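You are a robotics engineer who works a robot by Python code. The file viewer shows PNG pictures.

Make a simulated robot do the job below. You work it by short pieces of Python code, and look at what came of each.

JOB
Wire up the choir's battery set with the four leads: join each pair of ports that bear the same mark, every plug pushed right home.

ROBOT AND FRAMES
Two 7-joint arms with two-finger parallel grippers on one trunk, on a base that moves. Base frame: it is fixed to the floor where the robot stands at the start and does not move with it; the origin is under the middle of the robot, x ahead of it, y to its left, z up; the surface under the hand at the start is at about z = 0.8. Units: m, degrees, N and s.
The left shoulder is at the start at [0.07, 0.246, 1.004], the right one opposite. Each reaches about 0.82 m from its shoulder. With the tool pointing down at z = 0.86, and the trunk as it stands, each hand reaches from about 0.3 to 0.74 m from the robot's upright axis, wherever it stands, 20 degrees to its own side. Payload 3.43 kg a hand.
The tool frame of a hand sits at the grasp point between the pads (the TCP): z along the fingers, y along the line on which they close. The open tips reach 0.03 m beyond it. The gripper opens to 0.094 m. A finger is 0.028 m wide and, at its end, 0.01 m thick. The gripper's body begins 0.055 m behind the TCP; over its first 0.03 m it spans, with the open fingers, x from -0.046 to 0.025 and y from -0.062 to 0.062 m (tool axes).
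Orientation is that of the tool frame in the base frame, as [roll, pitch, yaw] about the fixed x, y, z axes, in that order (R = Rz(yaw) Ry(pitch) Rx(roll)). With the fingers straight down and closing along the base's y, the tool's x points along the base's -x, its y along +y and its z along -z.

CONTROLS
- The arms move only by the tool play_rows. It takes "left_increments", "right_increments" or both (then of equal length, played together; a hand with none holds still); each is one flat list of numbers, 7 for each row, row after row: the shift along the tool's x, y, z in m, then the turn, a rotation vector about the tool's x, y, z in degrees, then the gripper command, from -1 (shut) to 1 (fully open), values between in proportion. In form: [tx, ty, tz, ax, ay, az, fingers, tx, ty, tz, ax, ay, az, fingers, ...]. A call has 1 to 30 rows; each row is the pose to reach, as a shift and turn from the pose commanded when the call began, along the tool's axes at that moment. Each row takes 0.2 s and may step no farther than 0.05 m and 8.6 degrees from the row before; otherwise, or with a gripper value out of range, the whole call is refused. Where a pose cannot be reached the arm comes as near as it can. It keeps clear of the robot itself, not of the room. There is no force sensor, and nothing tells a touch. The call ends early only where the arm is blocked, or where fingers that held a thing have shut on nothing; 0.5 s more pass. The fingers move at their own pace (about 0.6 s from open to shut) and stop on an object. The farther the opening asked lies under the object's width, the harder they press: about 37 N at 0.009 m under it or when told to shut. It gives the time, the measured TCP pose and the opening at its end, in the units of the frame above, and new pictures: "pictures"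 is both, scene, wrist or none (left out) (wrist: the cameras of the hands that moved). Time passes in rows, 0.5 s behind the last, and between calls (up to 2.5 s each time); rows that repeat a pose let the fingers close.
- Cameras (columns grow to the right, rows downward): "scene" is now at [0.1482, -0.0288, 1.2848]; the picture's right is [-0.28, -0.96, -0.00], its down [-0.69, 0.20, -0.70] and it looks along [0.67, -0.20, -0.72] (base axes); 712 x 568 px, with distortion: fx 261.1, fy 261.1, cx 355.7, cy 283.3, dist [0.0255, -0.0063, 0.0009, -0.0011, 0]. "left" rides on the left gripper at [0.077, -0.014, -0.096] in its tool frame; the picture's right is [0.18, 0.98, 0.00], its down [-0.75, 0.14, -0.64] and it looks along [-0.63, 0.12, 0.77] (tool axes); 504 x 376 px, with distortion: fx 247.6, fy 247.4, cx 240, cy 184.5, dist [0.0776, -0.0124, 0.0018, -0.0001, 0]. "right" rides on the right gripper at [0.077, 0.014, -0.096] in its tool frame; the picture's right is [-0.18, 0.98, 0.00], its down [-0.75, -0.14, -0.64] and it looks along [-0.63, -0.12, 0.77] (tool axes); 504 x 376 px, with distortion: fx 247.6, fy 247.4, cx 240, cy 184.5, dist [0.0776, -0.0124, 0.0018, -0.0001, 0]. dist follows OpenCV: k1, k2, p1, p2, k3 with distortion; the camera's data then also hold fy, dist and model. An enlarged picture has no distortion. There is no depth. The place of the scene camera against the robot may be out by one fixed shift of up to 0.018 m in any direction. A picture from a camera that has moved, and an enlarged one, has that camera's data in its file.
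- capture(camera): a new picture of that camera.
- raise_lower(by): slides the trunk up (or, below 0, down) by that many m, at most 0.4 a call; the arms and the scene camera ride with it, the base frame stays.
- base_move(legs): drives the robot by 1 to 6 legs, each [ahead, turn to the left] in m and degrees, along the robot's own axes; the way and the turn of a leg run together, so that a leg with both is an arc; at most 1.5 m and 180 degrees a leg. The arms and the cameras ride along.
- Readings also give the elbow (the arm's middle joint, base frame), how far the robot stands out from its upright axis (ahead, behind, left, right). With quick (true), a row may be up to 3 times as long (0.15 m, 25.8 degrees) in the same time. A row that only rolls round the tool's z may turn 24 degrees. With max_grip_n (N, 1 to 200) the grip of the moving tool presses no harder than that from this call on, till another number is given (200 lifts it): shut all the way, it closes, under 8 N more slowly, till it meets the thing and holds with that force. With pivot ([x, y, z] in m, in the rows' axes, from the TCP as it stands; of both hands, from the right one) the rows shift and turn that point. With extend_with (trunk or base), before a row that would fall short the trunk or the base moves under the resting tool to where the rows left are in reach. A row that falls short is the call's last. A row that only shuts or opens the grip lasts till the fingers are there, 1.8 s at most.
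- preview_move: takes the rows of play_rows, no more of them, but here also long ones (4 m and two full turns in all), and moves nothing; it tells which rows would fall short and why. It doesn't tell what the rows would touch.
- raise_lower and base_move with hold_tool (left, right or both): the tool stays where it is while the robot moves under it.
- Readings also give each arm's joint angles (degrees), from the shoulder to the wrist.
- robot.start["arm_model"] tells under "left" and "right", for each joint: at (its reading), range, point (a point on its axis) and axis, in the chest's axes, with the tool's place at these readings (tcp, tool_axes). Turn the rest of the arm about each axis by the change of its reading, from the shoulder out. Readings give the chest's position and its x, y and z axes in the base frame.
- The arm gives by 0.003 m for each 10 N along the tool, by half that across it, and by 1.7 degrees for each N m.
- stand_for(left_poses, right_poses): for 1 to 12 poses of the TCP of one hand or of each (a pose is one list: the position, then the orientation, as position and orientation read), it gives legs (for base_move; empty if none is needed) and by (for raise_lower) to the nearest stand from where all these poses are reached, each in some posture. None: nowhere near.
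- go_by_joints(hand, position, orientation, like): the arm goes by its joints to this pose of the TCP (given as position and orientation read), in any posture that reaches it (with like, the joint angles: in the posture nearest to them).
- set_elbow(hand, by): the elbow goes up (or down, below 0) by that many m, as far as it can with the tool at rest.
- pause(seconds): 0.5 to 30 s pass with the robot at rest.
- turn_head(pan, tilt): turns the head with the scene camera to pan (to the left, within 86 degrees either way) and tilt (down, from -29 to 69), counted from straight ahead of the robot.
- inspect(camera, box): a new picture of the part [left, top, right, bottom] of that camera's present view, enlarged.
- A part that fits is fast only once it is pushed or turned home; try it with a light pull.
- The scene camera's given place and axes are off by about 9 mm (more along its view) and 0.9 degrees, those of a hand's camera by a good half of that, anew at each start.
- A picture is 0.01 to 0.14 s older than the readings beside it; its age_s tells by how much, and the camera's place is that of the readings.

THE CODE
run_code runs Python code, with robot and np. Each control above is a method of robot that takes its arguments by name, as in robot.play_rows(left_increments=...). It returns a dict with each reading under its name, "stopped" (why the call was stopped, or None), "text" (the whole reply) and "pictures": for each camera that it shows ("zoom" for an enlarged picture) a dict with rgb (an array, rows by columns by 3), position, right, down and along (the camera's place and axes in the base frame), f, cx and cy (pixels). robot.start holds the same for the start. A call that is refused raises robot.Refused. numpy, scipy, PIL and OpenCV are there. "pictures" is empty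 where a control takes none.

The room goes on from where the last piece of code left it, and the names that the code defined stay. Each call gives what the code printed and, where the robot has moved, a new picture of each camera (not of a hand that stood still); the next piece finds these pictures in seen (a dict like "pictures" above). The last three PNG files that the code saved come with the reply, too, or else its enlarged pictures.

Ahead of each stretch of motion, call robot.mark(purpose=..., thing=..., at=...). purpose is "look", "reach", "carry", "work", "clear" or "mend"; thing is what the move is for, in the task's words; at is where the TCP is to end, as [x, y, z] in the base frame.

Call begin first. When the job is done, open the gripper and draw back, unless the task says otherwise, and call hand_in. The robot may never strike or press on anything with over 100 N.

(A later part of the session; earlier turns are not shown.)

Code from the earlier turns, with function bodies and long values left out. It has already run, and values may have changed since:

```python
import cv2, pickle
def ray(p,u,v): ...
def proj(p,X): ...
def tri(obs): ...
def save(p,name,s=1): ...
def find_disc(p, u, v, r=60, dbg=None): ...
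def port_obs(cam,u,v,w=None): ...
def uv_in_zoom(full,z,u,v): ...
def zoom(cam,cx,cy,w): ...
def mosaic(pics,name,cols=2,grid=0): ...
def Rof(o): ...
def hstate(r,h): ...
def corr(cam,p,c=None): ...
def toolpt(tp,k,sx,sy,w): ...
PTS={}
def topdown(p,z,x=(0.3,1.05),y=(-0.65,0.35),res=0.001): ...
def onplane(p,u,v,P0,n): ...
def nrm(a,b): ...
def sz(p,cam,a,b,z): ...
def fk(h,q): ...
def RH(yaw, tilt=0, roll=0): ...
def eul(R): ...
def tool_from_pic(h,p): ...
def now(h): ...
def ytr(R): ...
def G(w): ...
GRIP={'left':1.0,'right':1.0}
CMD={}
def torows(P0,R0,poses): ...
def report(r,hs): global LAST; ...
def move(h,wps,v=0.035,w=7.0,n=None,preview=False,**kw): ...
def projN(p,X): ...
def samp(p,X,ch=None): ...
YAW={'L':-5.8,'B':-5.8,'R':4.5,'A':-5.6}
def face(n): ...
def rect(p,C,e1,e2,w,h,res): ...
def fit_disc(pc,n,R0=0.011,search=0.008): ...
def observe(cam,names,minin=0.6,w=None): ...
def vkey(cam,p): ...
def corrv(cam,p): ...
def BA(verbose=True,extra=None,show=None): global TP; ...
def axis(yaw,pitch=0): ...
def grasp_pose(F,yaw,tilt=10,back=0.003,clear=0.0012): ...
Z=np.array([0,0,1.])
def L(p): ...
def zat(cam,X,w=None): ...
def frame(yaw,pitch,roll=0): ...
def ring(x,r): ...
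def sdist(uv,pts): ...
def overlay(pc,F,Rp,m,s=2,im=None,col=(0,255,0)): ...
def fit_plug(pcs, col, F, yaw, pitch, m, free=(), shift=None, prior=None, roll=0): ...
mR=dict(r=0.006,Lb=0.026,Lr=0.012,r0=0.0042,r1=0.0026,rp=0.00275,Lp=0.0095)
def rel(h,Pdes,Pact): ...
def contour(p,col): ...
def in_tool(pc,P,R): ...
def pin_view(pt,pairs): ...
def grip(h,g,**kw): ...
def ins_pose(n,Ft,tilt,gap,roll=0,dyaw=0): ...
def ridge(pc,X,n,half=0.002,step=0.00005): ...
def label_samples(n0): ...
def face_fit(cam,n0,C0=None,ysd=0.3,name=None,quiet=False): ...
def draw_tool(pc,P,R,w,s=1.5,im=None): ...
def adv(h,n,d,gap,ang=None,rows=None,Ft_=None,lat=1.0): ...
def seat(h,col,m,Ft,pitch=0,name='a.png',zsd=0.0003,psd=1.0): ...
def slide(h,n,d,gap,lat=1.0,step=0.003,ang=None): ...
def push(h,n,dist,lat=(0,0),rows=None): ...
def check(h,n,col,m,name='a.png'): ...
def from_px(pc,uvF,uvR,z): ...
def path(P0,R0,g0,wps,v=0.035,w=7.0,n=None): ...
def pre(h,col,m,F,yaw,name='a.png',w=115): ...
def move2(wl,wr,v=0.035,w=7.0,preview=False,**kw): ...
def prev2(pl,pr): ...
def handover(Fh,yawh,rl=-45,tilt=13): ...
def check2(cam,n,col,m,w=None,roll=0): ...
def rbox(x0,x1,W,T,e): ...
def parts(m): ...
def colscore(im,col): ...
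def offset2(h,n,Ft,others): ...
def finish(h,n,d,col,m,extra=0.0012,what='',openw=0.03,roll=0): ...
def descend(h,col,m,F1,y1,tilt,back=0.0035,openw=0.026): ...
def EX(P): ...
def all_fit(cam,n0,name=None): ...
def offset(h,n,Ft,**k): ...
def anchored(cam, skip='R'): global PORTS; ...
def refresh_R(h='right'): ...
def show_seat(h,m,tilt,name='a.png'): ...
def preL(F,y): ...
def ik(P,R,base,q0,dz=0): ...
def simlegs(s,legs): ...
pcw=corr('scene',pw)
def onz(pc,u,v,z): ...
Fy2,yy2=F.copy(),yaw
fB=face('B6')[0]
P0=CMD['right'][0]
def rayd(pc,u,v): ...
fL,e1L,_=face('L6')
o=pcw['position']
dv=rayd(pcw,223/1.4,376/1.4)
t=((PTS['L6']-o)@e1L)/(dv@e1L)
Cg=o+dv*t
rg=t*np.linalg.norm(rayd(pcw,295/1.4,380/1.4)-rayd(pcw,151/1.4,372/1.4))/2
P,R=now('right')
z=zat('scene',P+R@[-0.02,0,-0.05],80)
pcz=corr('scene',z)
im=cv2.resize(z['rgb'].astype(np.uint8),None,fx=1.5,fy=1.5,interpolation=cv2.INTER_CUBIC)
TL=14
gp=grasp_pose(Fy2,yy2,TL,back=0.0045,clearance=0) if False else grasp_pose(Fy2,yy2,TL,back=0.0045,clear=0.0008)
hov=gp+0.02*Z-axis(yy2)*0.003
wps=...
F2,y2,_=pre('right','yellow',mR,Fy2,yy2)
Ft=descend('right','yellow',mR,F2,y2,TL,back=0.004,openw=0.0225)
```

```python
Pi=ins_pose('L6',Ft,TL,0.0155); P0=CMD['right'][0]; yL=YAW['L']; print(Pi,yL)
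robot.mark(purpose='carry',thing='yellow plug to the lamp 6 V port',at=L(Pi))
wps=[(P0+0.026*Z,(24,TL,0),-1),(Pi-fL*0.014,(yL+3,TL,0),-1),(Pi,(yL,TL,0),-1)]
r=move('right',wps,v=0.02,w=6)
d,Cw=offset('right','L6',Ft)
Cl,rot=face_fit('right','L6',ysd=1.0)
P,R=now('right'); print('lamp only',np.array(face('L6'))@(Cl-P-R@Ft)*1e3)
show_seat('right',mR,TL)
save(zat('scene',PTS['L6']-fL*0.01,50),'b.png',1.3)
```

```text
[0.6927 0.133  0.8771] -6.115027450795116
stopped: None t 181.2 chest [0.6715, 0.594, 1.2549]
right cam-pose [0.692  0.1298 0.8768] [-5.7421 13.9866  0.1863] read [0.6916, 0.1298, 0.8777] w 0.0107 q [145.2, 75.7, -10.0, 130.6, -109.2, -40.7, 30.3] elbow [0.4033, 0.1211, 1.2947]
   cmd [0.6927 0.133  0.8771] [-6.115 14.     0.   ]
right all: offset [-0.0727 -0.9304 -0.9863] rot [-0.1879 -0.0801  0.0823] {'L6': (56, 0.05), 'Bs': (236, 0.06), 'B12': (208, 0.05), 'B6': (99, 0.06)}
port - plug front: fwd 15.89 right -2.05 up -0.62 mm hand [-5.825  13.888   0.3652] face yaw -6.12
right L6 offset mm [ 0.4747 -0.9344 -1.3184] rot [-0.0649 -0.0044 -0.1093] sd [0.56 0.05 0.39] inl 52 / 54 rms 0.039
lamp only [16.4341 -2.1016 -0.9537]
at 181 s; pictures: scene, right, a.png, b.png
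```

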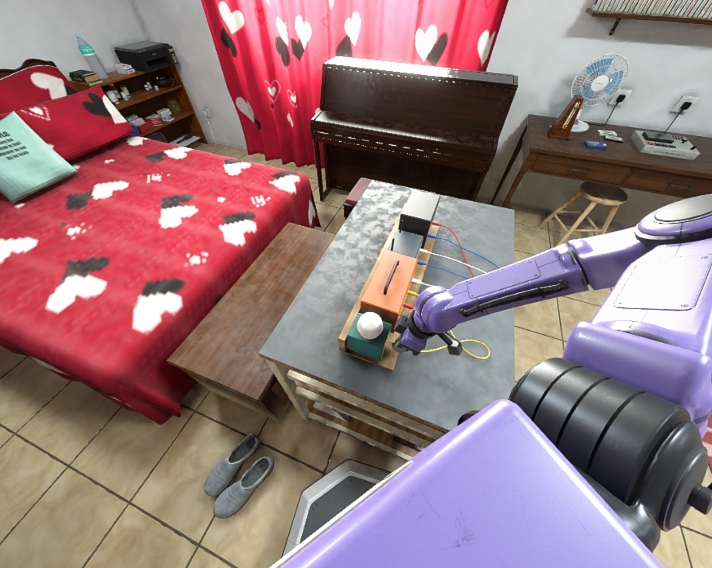

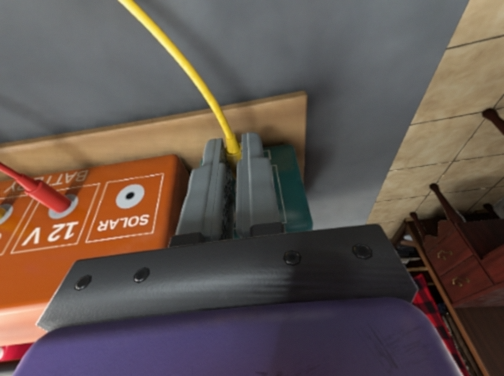

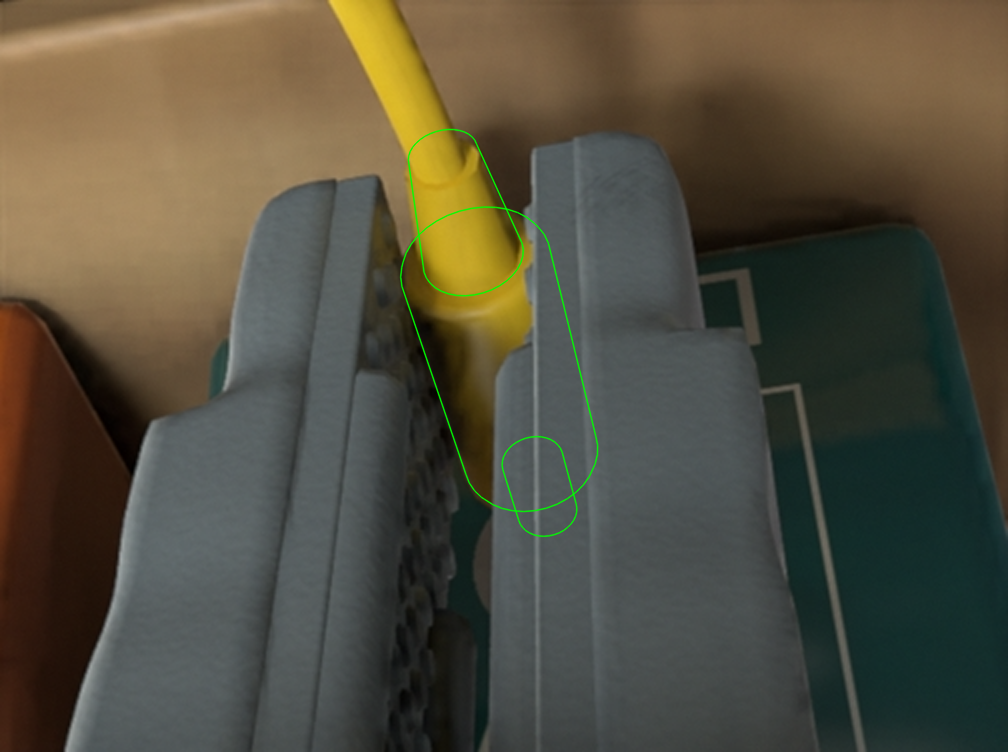

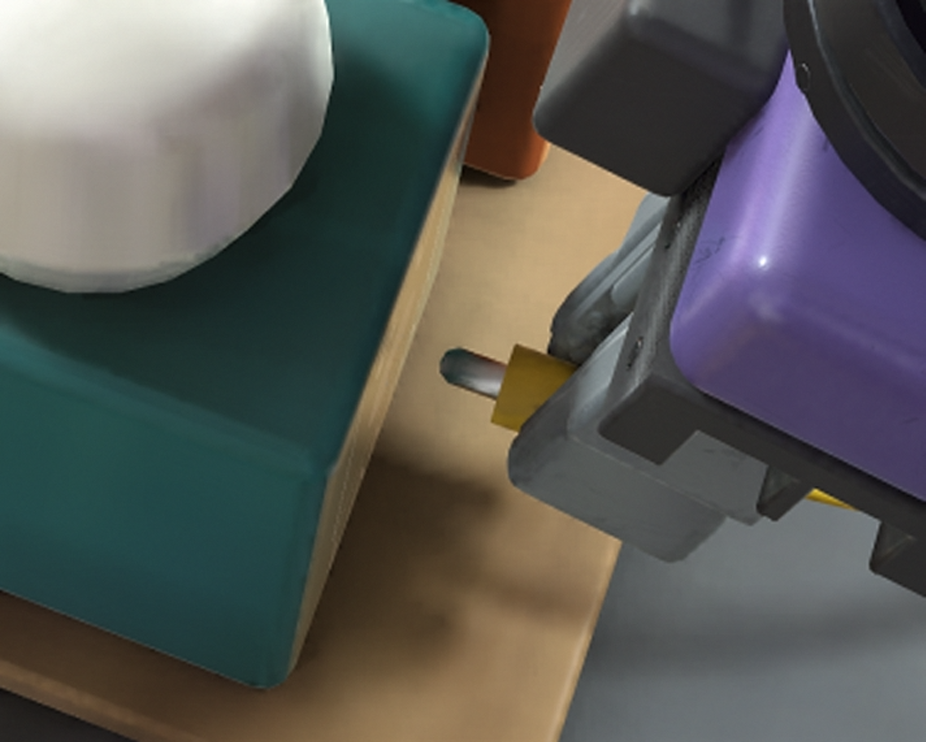

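```python
robot.mark(purpose='work',thing='push yellow plug into the lamp 6 V port',at=L(ins_pose('L6',Ft,TL,0)))
slide('right','L6',d,gap=0.0105,lat=0.7)
d,Cw=offset('right','L6',Ft)
def side(name='b.png'):
    z=zat('scene',PTS['L6']-fL*0.005,40); pc=corr('scene',z)
    im=overlay(pc,PTS['L6']-d,frame(yL,0),mR,s=1.4)
    th=np.linspace(0,2*np.pi,40)
    for rr in (0.003,0.011):
        uv=(projN(pc,PTS['L6']+rr*(np.cos(th)[:,None]*e1L+np.sin(th)[:,None]*Z))+0.5)*1.4-0.5
        cv2.polylines(im,[(uv*16).astype(np.int32)],True,(255,0,0),1,cv2.LINE_AA,4)
    save(im,name)
side()
```

```text
stopped: None t 182.3 chest [0.6716, 0.5941, 1.2549]
right cam-pose [0.698  0.133  0.8776] [-5.7486 13.9703  0.2792] read [0.6979, 0.1321, 0.8778] w 0.0107 q [141.5, 77.2, -5.4, 130.5, -109.1, -42.9, 31.0] elbow [0.4013, 0.1198, 1.2822]
   cmd [0.6982 0.1338 0.8767] [-6.115 14.     0.   ]
right all: offset [0.0506 0.1312 0.5964] rot [-0.0491 -0.0618  0.047 ] {'L6': (51, 0.04), 'Bs': (236, 0.07), 'B12': (209, 0.05), 'B6': (59, 0.06)}
port - plug front: fwd 10.20 right 0.77 up 0.12 mm hand [-5.796  13.9039  0.3218] face yaw -6.12
at 182 s; pictures: scene, right, b.png
```

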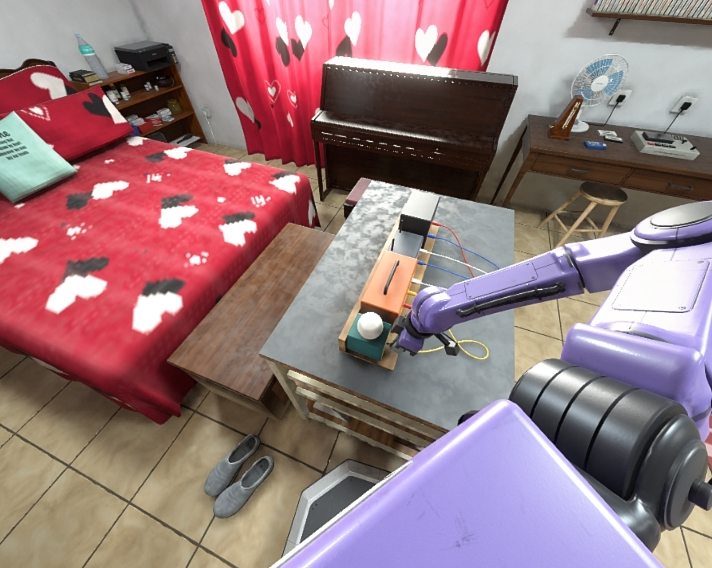

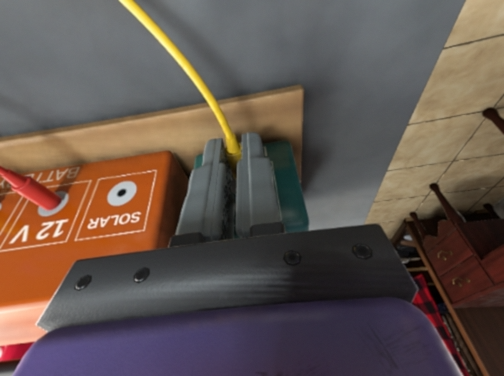

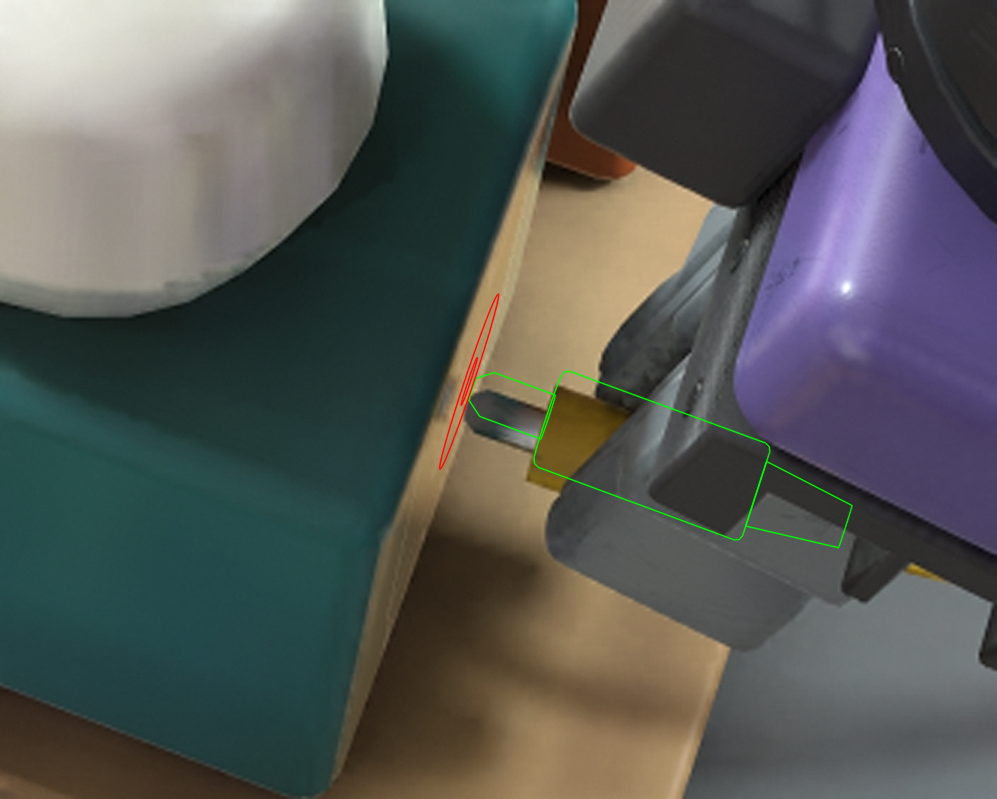

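```python
ims=[];
for k in range(4):
    z=zat('scene',PTS['L6']-fL*0.003,22); ims.append(z['rgb'].astype(float))
im=np.mean(ims,0); im=np.clip((im-60)*1.9,0,255).astype(np.uint8); save(im,'a.png',1.5)
z=zat('right',PTS['L6'],110); pc=corr('right',z)
im=overlay(pc,Cw-d,frame(yL,0),mR,s=2); im=np.clip(im.astype(float)*1.6,0,255).astype(np.uint8)
th=np.linspace(0,2*np.pi,40)
for rr in (0.003,0.011):
    uv=(projN(pc,Cw+rr*(np.cos(th)[:,None]*e1L+np.sin(th)[:,None]*Z))+0.5)*2-0.5
    cv2.polylines(im,[(uv*16).astype(np.int32)],True,(255,0,0),1,cv2.LINE_AA,4)
save(im,'b.png')
Cl,rot=face_fit('right','L6',ysd=1.0)
P,R=now('right'); print('lamp only',np.array(face('L6'))@(Cl-P-R@Ft)*1e3)
```

```text
right L6 offset mm [ 1.3064  0.0598 -1.0317] rot [ 0.0047 -0.0005  0.0065] sd [0.48 0.05 0.41] inl 49 / 49 rms 0.009
lamp only [11.4517  0.7048 -1.5091]
at 182 s; pictures: a.png, b.png
```

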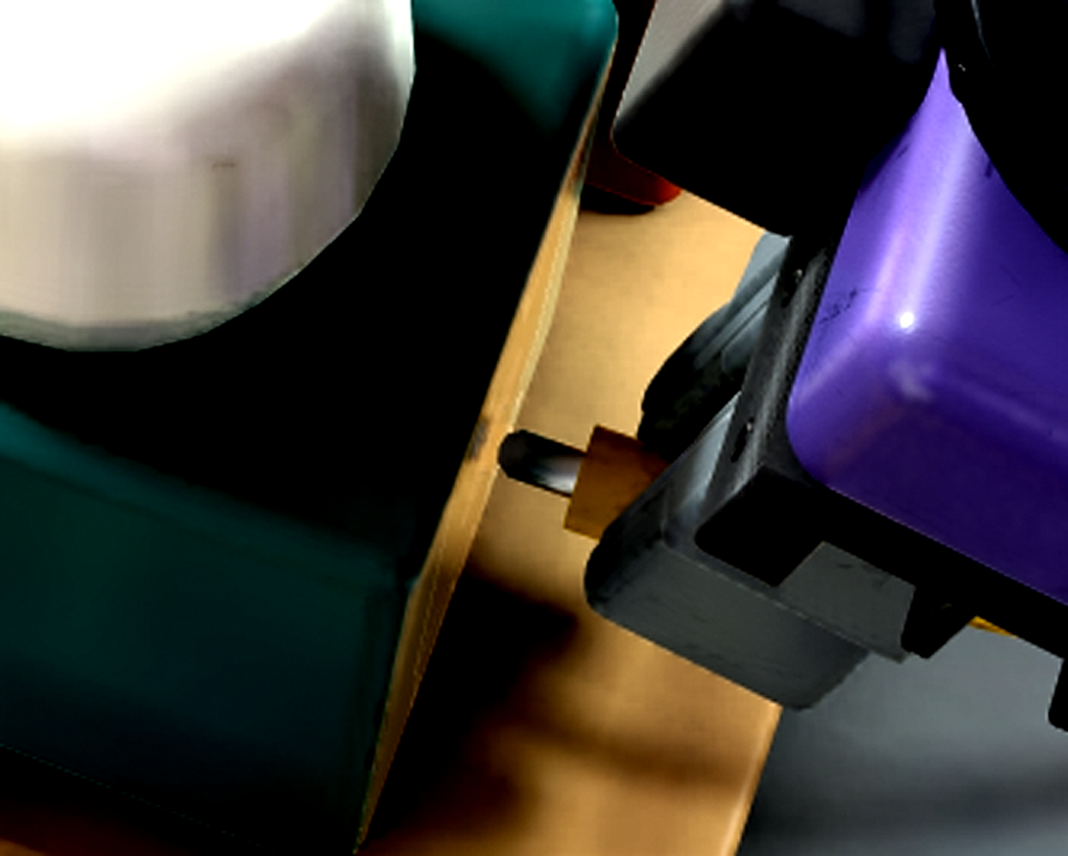

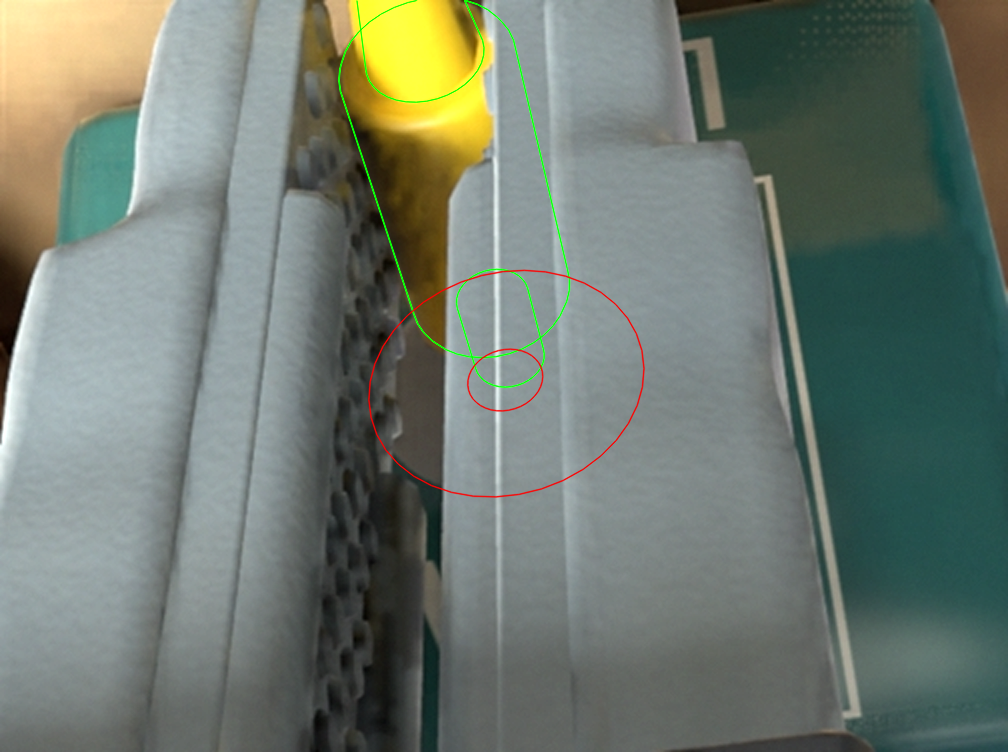

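```python
d2=fL*0.0103+e1L*0.0007-Z*0.0005
slide('right','L6',d2,gap=0.004,lat=1.0)
d,Cw=offset('right','L6',Ft)
Cl,rot=face_fit('right','L6',ysd=1.0)
P,R=now('right'); print('lamp only',np.array(face('L6'))@(Cl-P-R@Ft)*1e3)
show_seat('right',mR,TL); side()
```

```text
stopped: None t 183.4 chest [0.6712, 0.594, 1.2552]
right cam-pose [0.7022 0.1307 0.8759] [-5.6897 13.8563  0.227 ] read [0.7022, 0.1313, 0.8764] w 0.0107 q [137.1, 77.1, -0.4, 129.8, -108.2, -43.7, 30.9] elbow [0.4039, 0.1178, 1.2828]
   cmd [0.7044 0.1325 0.8762] [-6.115 14.     0.   ]
right all: offset [ 0.2831 -0.9785 -1.3233] rot [-0.1449  0.0056 -0.0488] {'L6': (51, 0.08), 'Bs': (236, 0.07), 'B12': (203, 0.04), 'B6': (40, 0.04)}
port - plug front: fwd 6.20 right -0.05 up -0.07 mm hand [-5.641  13.8476  0.3718] face yaw -6.12
right L6 offset mm [ 0.2749 -0.9617 -0.9085] rot [ 0.0026 -0.0056 -0.3098] sd [0.67 0.06 0.53] inl 50 / 50 rms 0.020
lamp only [ 6.1928 -0.0642  0.3474]
at 183 s; pictures: scene, right, a.png, b.png
```

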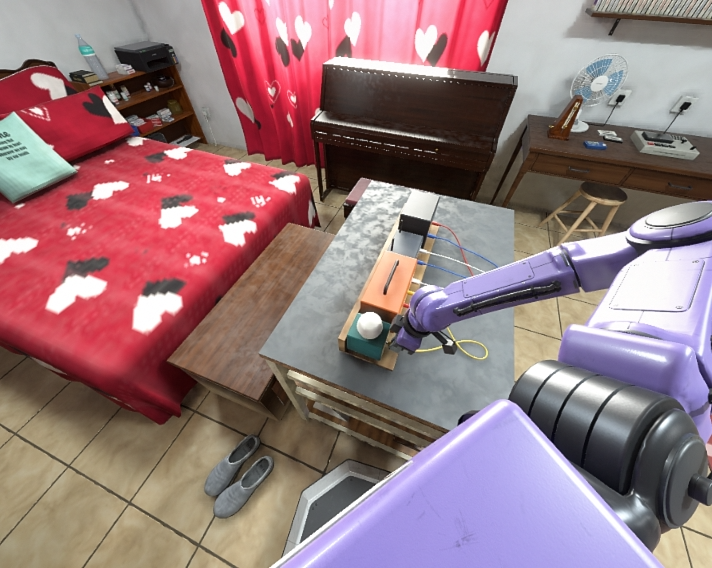

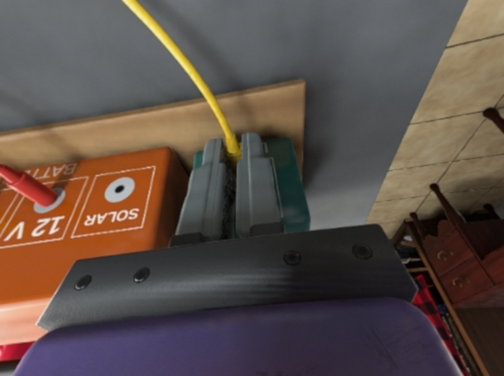

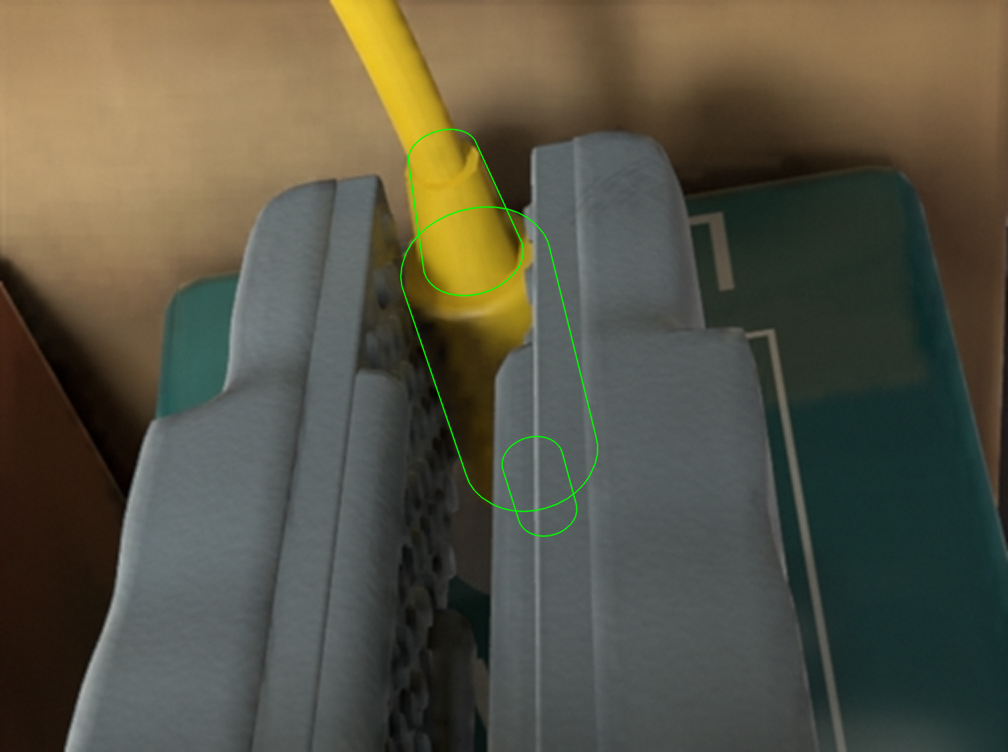

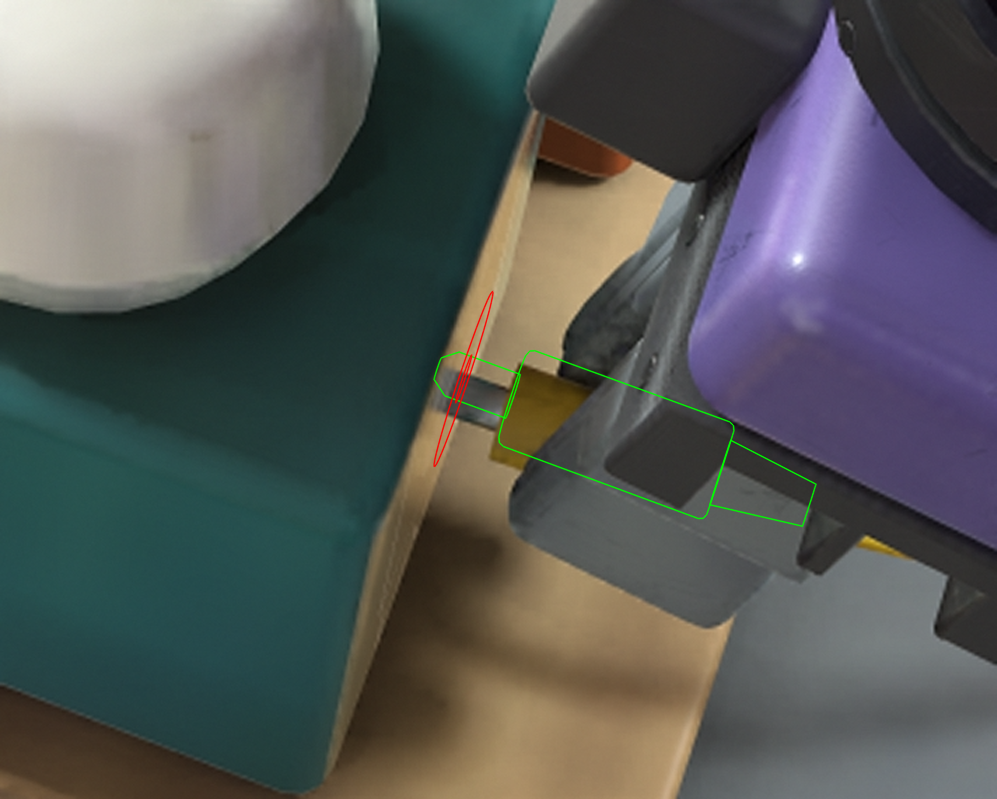

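```python
push('right','L6',0.0055)
d,Cw=offset('right','L6',Ft)
Cl,rot=face_fit('right','L6',ysd=1.0)
P,R=now('right'); print('lamp only',np.array(face('L6'))@(Cl-P-R@Ft)*1e3)
show_seat('right',mR,TL); side()
```

```text
stopped: None t 184.4 chest [0.6687, 0.5941, 1.2555]
right cam-pose [0.7059 0.1304 0.8768] [-5.7795 13.625   0.1664] read [0.7048, 0.1297, 0.8762] w 0.0107 q [133.5, 75.8, 3.3, 129.5, -107.9, -43.9, 32.3] elbow [0.4123, 0.116, 1.284]
   cmd [0.7098 0.1319 0.8762] [-6.115 14.     0.   ]
right all: offset [ 0.867  -1.0729 -0.3827] rot [-0.0824 -0.1445 -0.0189] {'L6': (48, 0.06), 'Bs': (236, 0.06), 'B12': (196, 0.05), 'B6': (33, 0.06)}
port - plug front: fwd 3.24 right 0.01 up 0.06 mm hand [-5.7611 13.473   0.2338] face yaw -6.12
right L6 offset mm [ 2.0073 -1.1356 -0.7068] rot [ 0.0026 -0.0033 -0.175 ] sd [1.02 0.09 0.7 ] inl 51 / 53 rms 0.010
lamp only [ 4.3797 -0.0521 -0.2682]
at 184 s; pictures: scene, a.png, b.png
```

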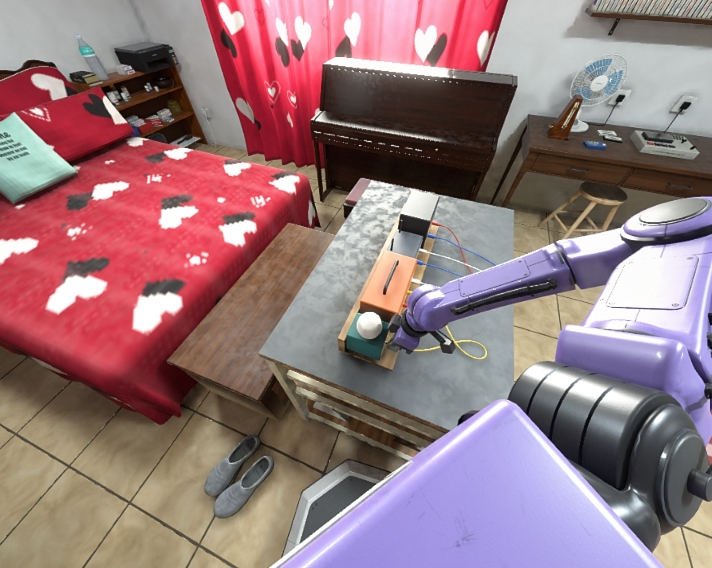

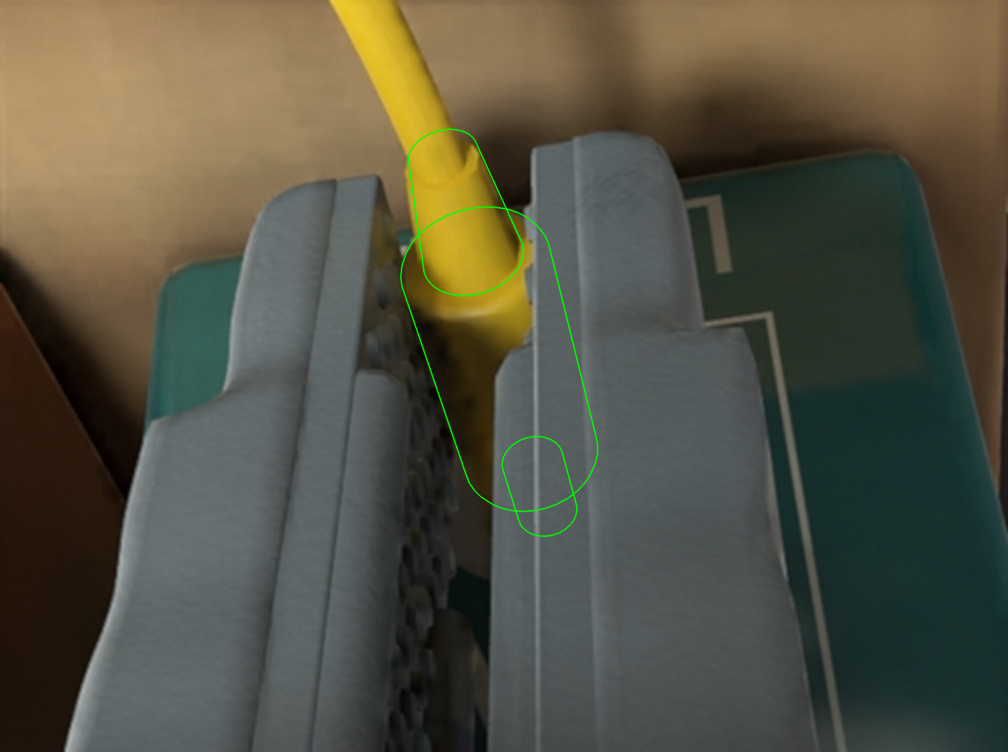

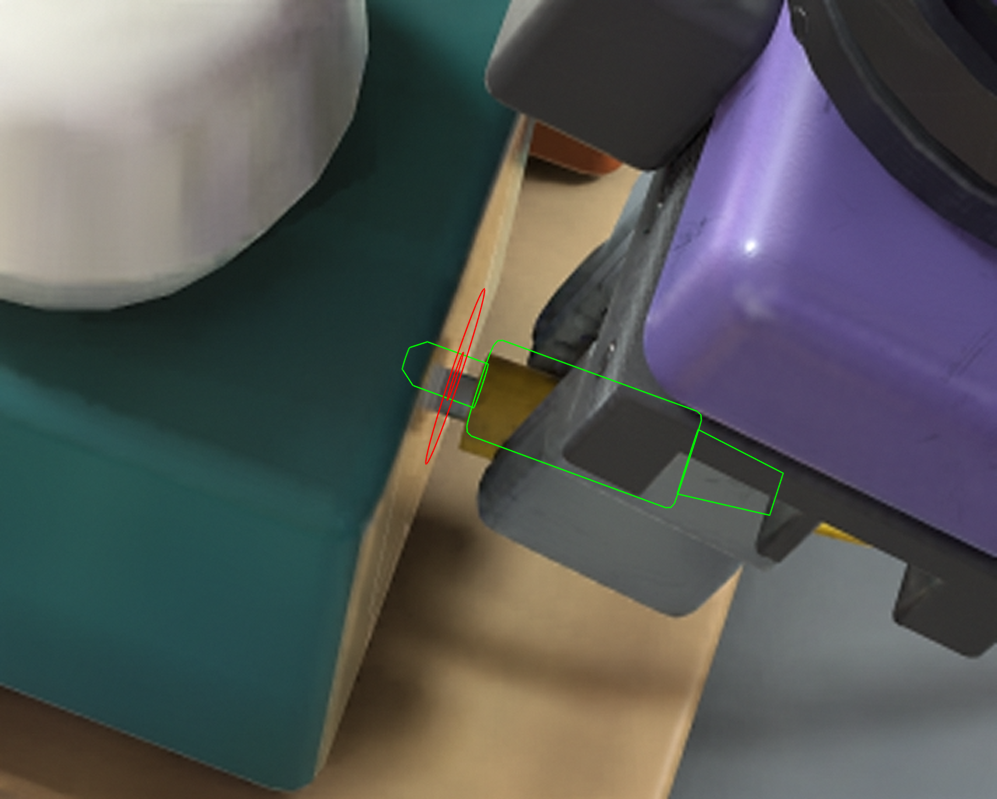

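```python
push('right','L6',0.0055)
d,Cw=offset('right','L6',Ft)
Cl,rot=face_fit('right','L6',ysd=1.0)
P,R=now('right'); print('lamp only',np.array(face('L6'))@(Cl-P-R@Ft)*1e3)
show_seat('right',mR,TL); save(zat('scene',PTS['L6']-fL*0.005,40),'b.png',1.4)
```

```text
stopped: None t 185.3 chest [0.6666, 0.594, 1.2552]
right cam-pose [0.7091 0.1322 0.8773] [-5.806  13.5891  0.1089] read [0.7079, 0.1318, 0.8759] w 0.0107 q [130.9, 74.3, 5.9, 129.0, -107.9, -43.1, 33.2] elbow [0.4173, 0.1127, 1.286]
   cmd [0.7153 0.1313 0.8762] [-6.115 14.     0.   ]
right all: offset [0.0604 1.1596 0.1689] rot [-0.0887 -0.057  -0.0474] {'L6': (47, 0.05), 'Bs': (236, 0.06), 'B12': (185, 0.05), 'B6': (21, 0.05)}
port - plug front: fwd -0.80 right 0.05 up 0.17 mm hand [-5.7588 13.5234  0.1914] face yaw -6.12
right L6 offset mm [-0.6976  1.222  -0.6818] rot [-0.0013  0.0013 -0.0219] sd [2.15 0.16 2.09] inl 48 / 50 rms 0.006
lamp only [-1.559   0.0716 -0.6802]
at 185 s; pictures: scene, right, a.png, b.png
```

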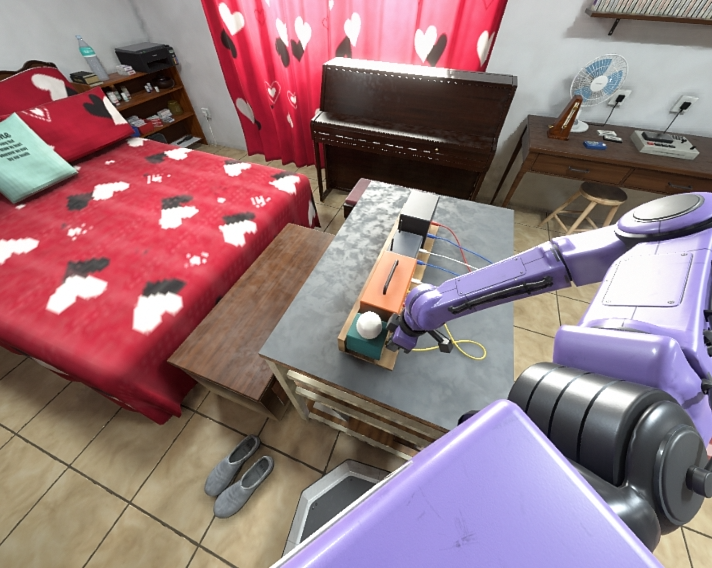

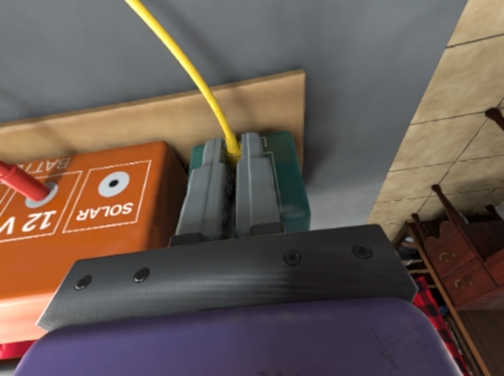

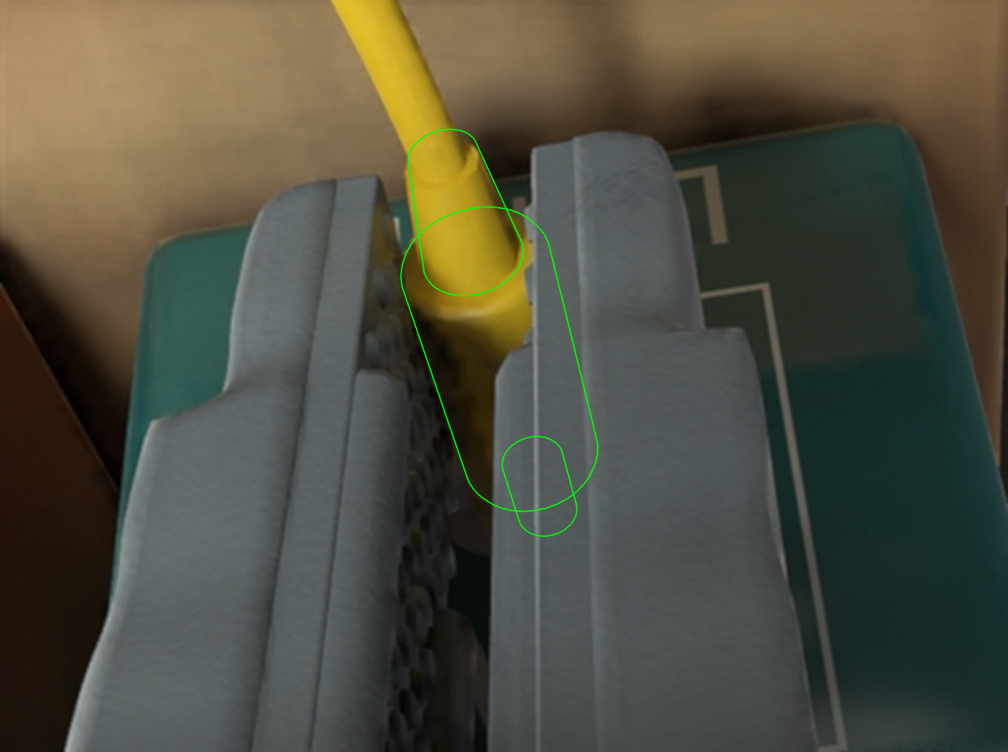

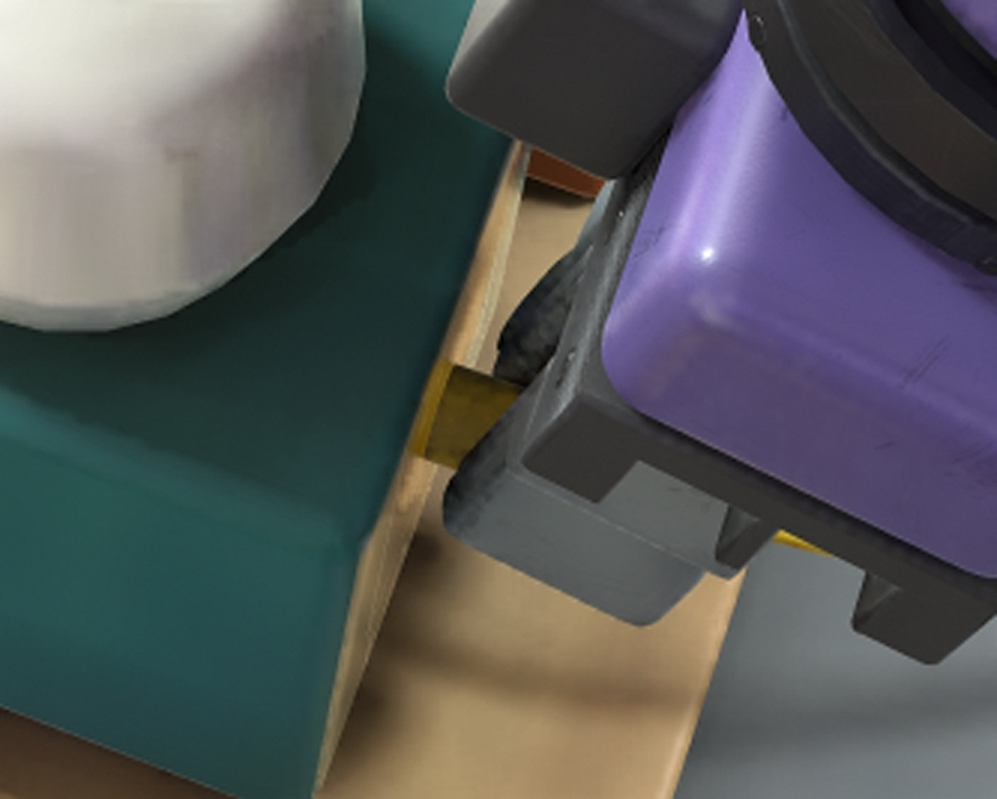

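```python
robot.mark(purpose='work',thing='yellow plug in lamp 6 V: press home and light pull',at=L(ins_pose('L6',Ft,TL,0)))
d=finish('right','L6',d,'yellow',mR,extra=0.0018,what='yellow plug in lamp 6 V',openw=0.03)
save(zat('scene',PTS['L6']-fL*0.005,40),'b.png',1.4)
```

```text
stopped: None t 185.9 chest [0.6676, 0.5949, 1.2544]
right cam-pose [0.7104 0.1313 0.8768] [-5.8721 13.3511  0.2036] read [0.7081, 0.1318, 0.876] w 0.0107 q [130.6, 73.9, 6.3, 129.0, -107.5, -43.4, 33.7] elbow [0.42, 0.111, 1.2879]
   cmd [0.7171 0.1311 0.8762] [-6.115 14.     0.   ]
right all: offset [ 1.1552  0.2505 -0.4698] rot [-0.0426 -0.0567  0.0179] {'L6': (47, 0.05), 'Bs': (236, 0.06), 'B12': (186, 0.05), 'B6': (22, 0.08)}
port - plug front: fwd -0.87 right 0.04 up 0.16 mm hand [-5.8902 13.2904  0.2402] face yaw -6.12
stopped: None t 187.3 chest [0.672, 0.5943, 1.2544]
right cam-pose [0.7091 0.1314 0.8768] [-5.7907 13.9654  0.3101] read [0.7077, 0.1316, 0.8757] w 0.0107 q [133.4, 77.5, 3.8, 129.5, -108.0, -44.5, 31.4] elbow [0.4072, 0.1157, 1.2793]
   cmd [0.7078 0.1321 0.8762] [-6.115 14.     0.   ]
right all: offset [ 0.3847  0.419  -0.2241] rot [-0.0228 -0.0376 -0.1754] {'L6': (47, 0.04), 'Bs': (236, 0.06), 'B12': (184, 0.05), 'B6': (19, 0.05)}
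port - plug front: fwd -0.69 right 0.00 up 0.12 mm hand [-5.6155 13.9257  0.329 ] face yaw -6.12
stopped: None t 187.8 chest [0.6715, 0.5945, 1.2544]
right cam-pose [0.7088 0.1313 0.8767] [-5.8273 13.9952  0.3298] read [0.7082, 0.1302, 0.8764] w 0.0296 q [133.1, 77.4, 4.2, 129.4, -107.9, -44.4, 31.4] elbow [0.4076, 0.1166, 1.2766]
   cmd [0.7078 0.1321 0.8762] [-6.115 14.     0.   ]
F [0.735  0.1291 0.8491] yaw -4.50 pitch 0.34 sd [0.27 0.07 0.1  0.16 0.71] {} shifts [-0.0018  0.0004] [350]
   right L6 gap -0.08 right -0.18 up -0.02
at 188 s; pictures: scene, right, left, a.png, b.png
```

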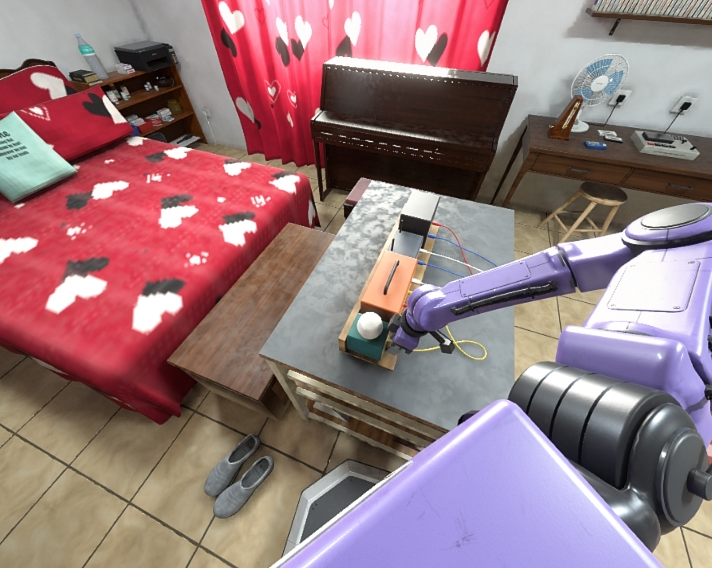

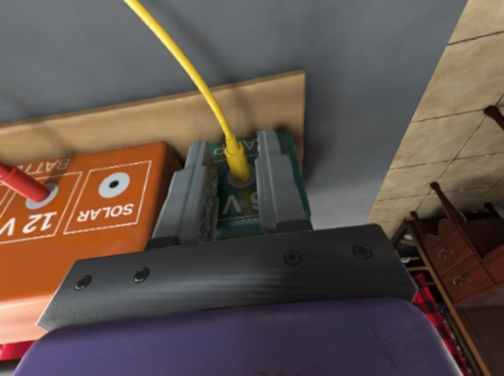

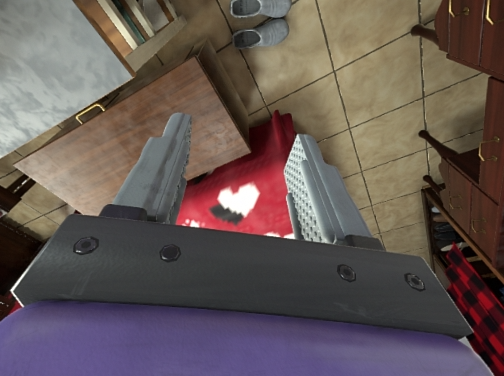

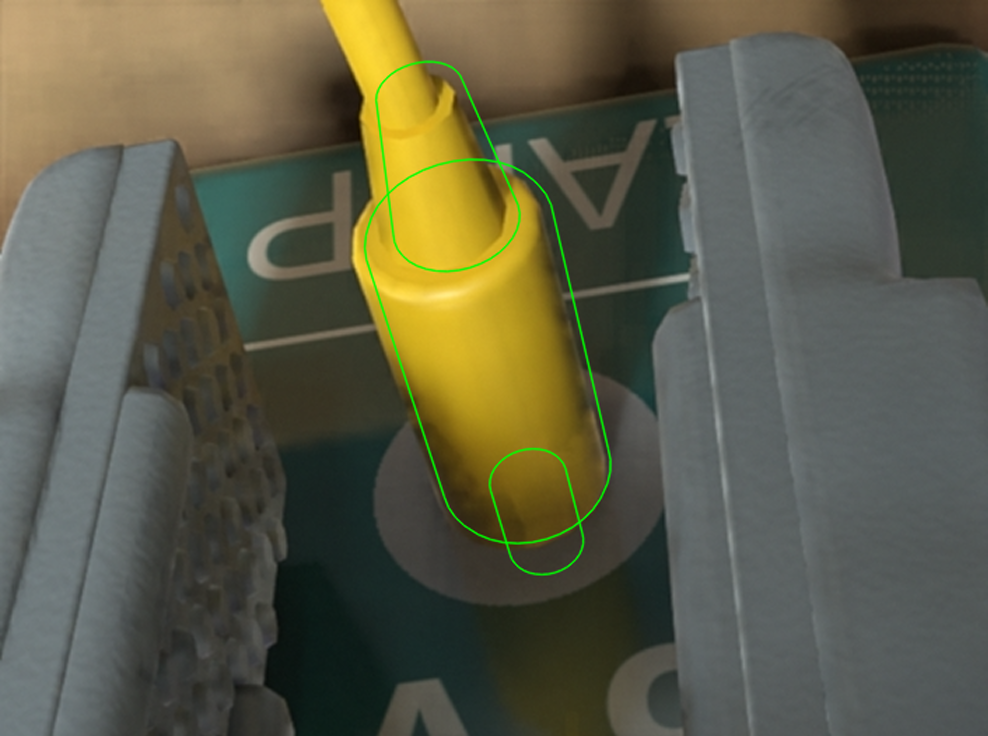

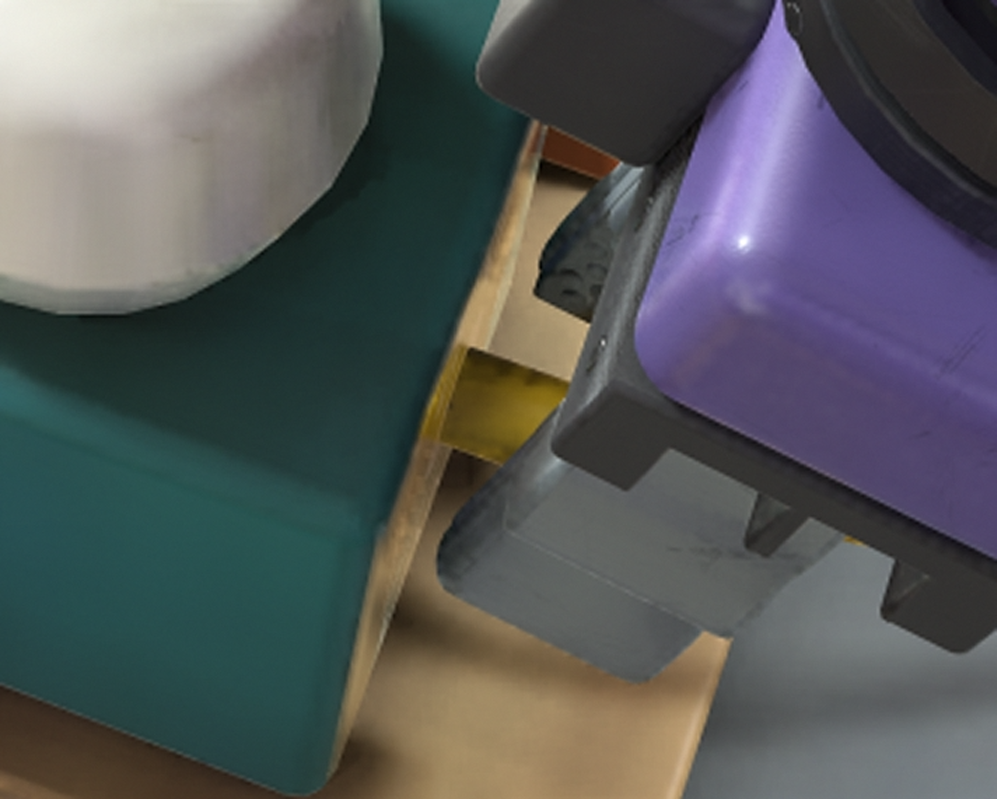

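```python
P0=CMD['right'][0]
Pe=np.array([0.59,0.11,0.99])
wps=[(P0-fL*0.014+0.032*Z,(yL,TL,0),G(0.03)),(Pe,(yL,TL,0),1.0)]
ps=path(P0,CMD['right'][1],GRIP['right'],wps,0.03)
t=robot.preview_move(right_increments=torows(P0,CMD['right'][1],ps))['text']; print(t)
if 'every row is in reach' in t:
    robot.mark(purpose='clear',thing='wired battery set',at=L(Pe))
    move('right',wps,v=0.03)
    save(zat('scene',np.array([0.64,-0.1,0.83]),260),'a.png',1.5)
    ims=[zat('scene',PTS[n]-face(n)[0]*0.012,40)['rgb'][184:384,231:481] for n in ['L6','B12','B6','Bu','Rm','Ru','Am','A12']]
    save(np.vstack([np.hstack(ims[:4]),np.hstack(ims[4:])]).astype(np.uint8),'b.png',1.8)
```

```text
every row is in reach
stopped: None t 190.0 chest [0.6724, 0.5946, 1.2541]
right cam-pose [0.59   0.1081 0.9893] [-5.9382 14.0606 -0.0262] read [0.5901, 0.1086, 0.989] w 0.0938 q [154.9, 15.1, -44.6, 141.1, -118.9, 27.0, 23.6] elbow [0.5844, 0.2068, 1.4962]
   cmd [0.59 0.11 0.99] [-6.115 14.     0.   ]
at 190 s; pictures: scene, right, a.png, b.png
```

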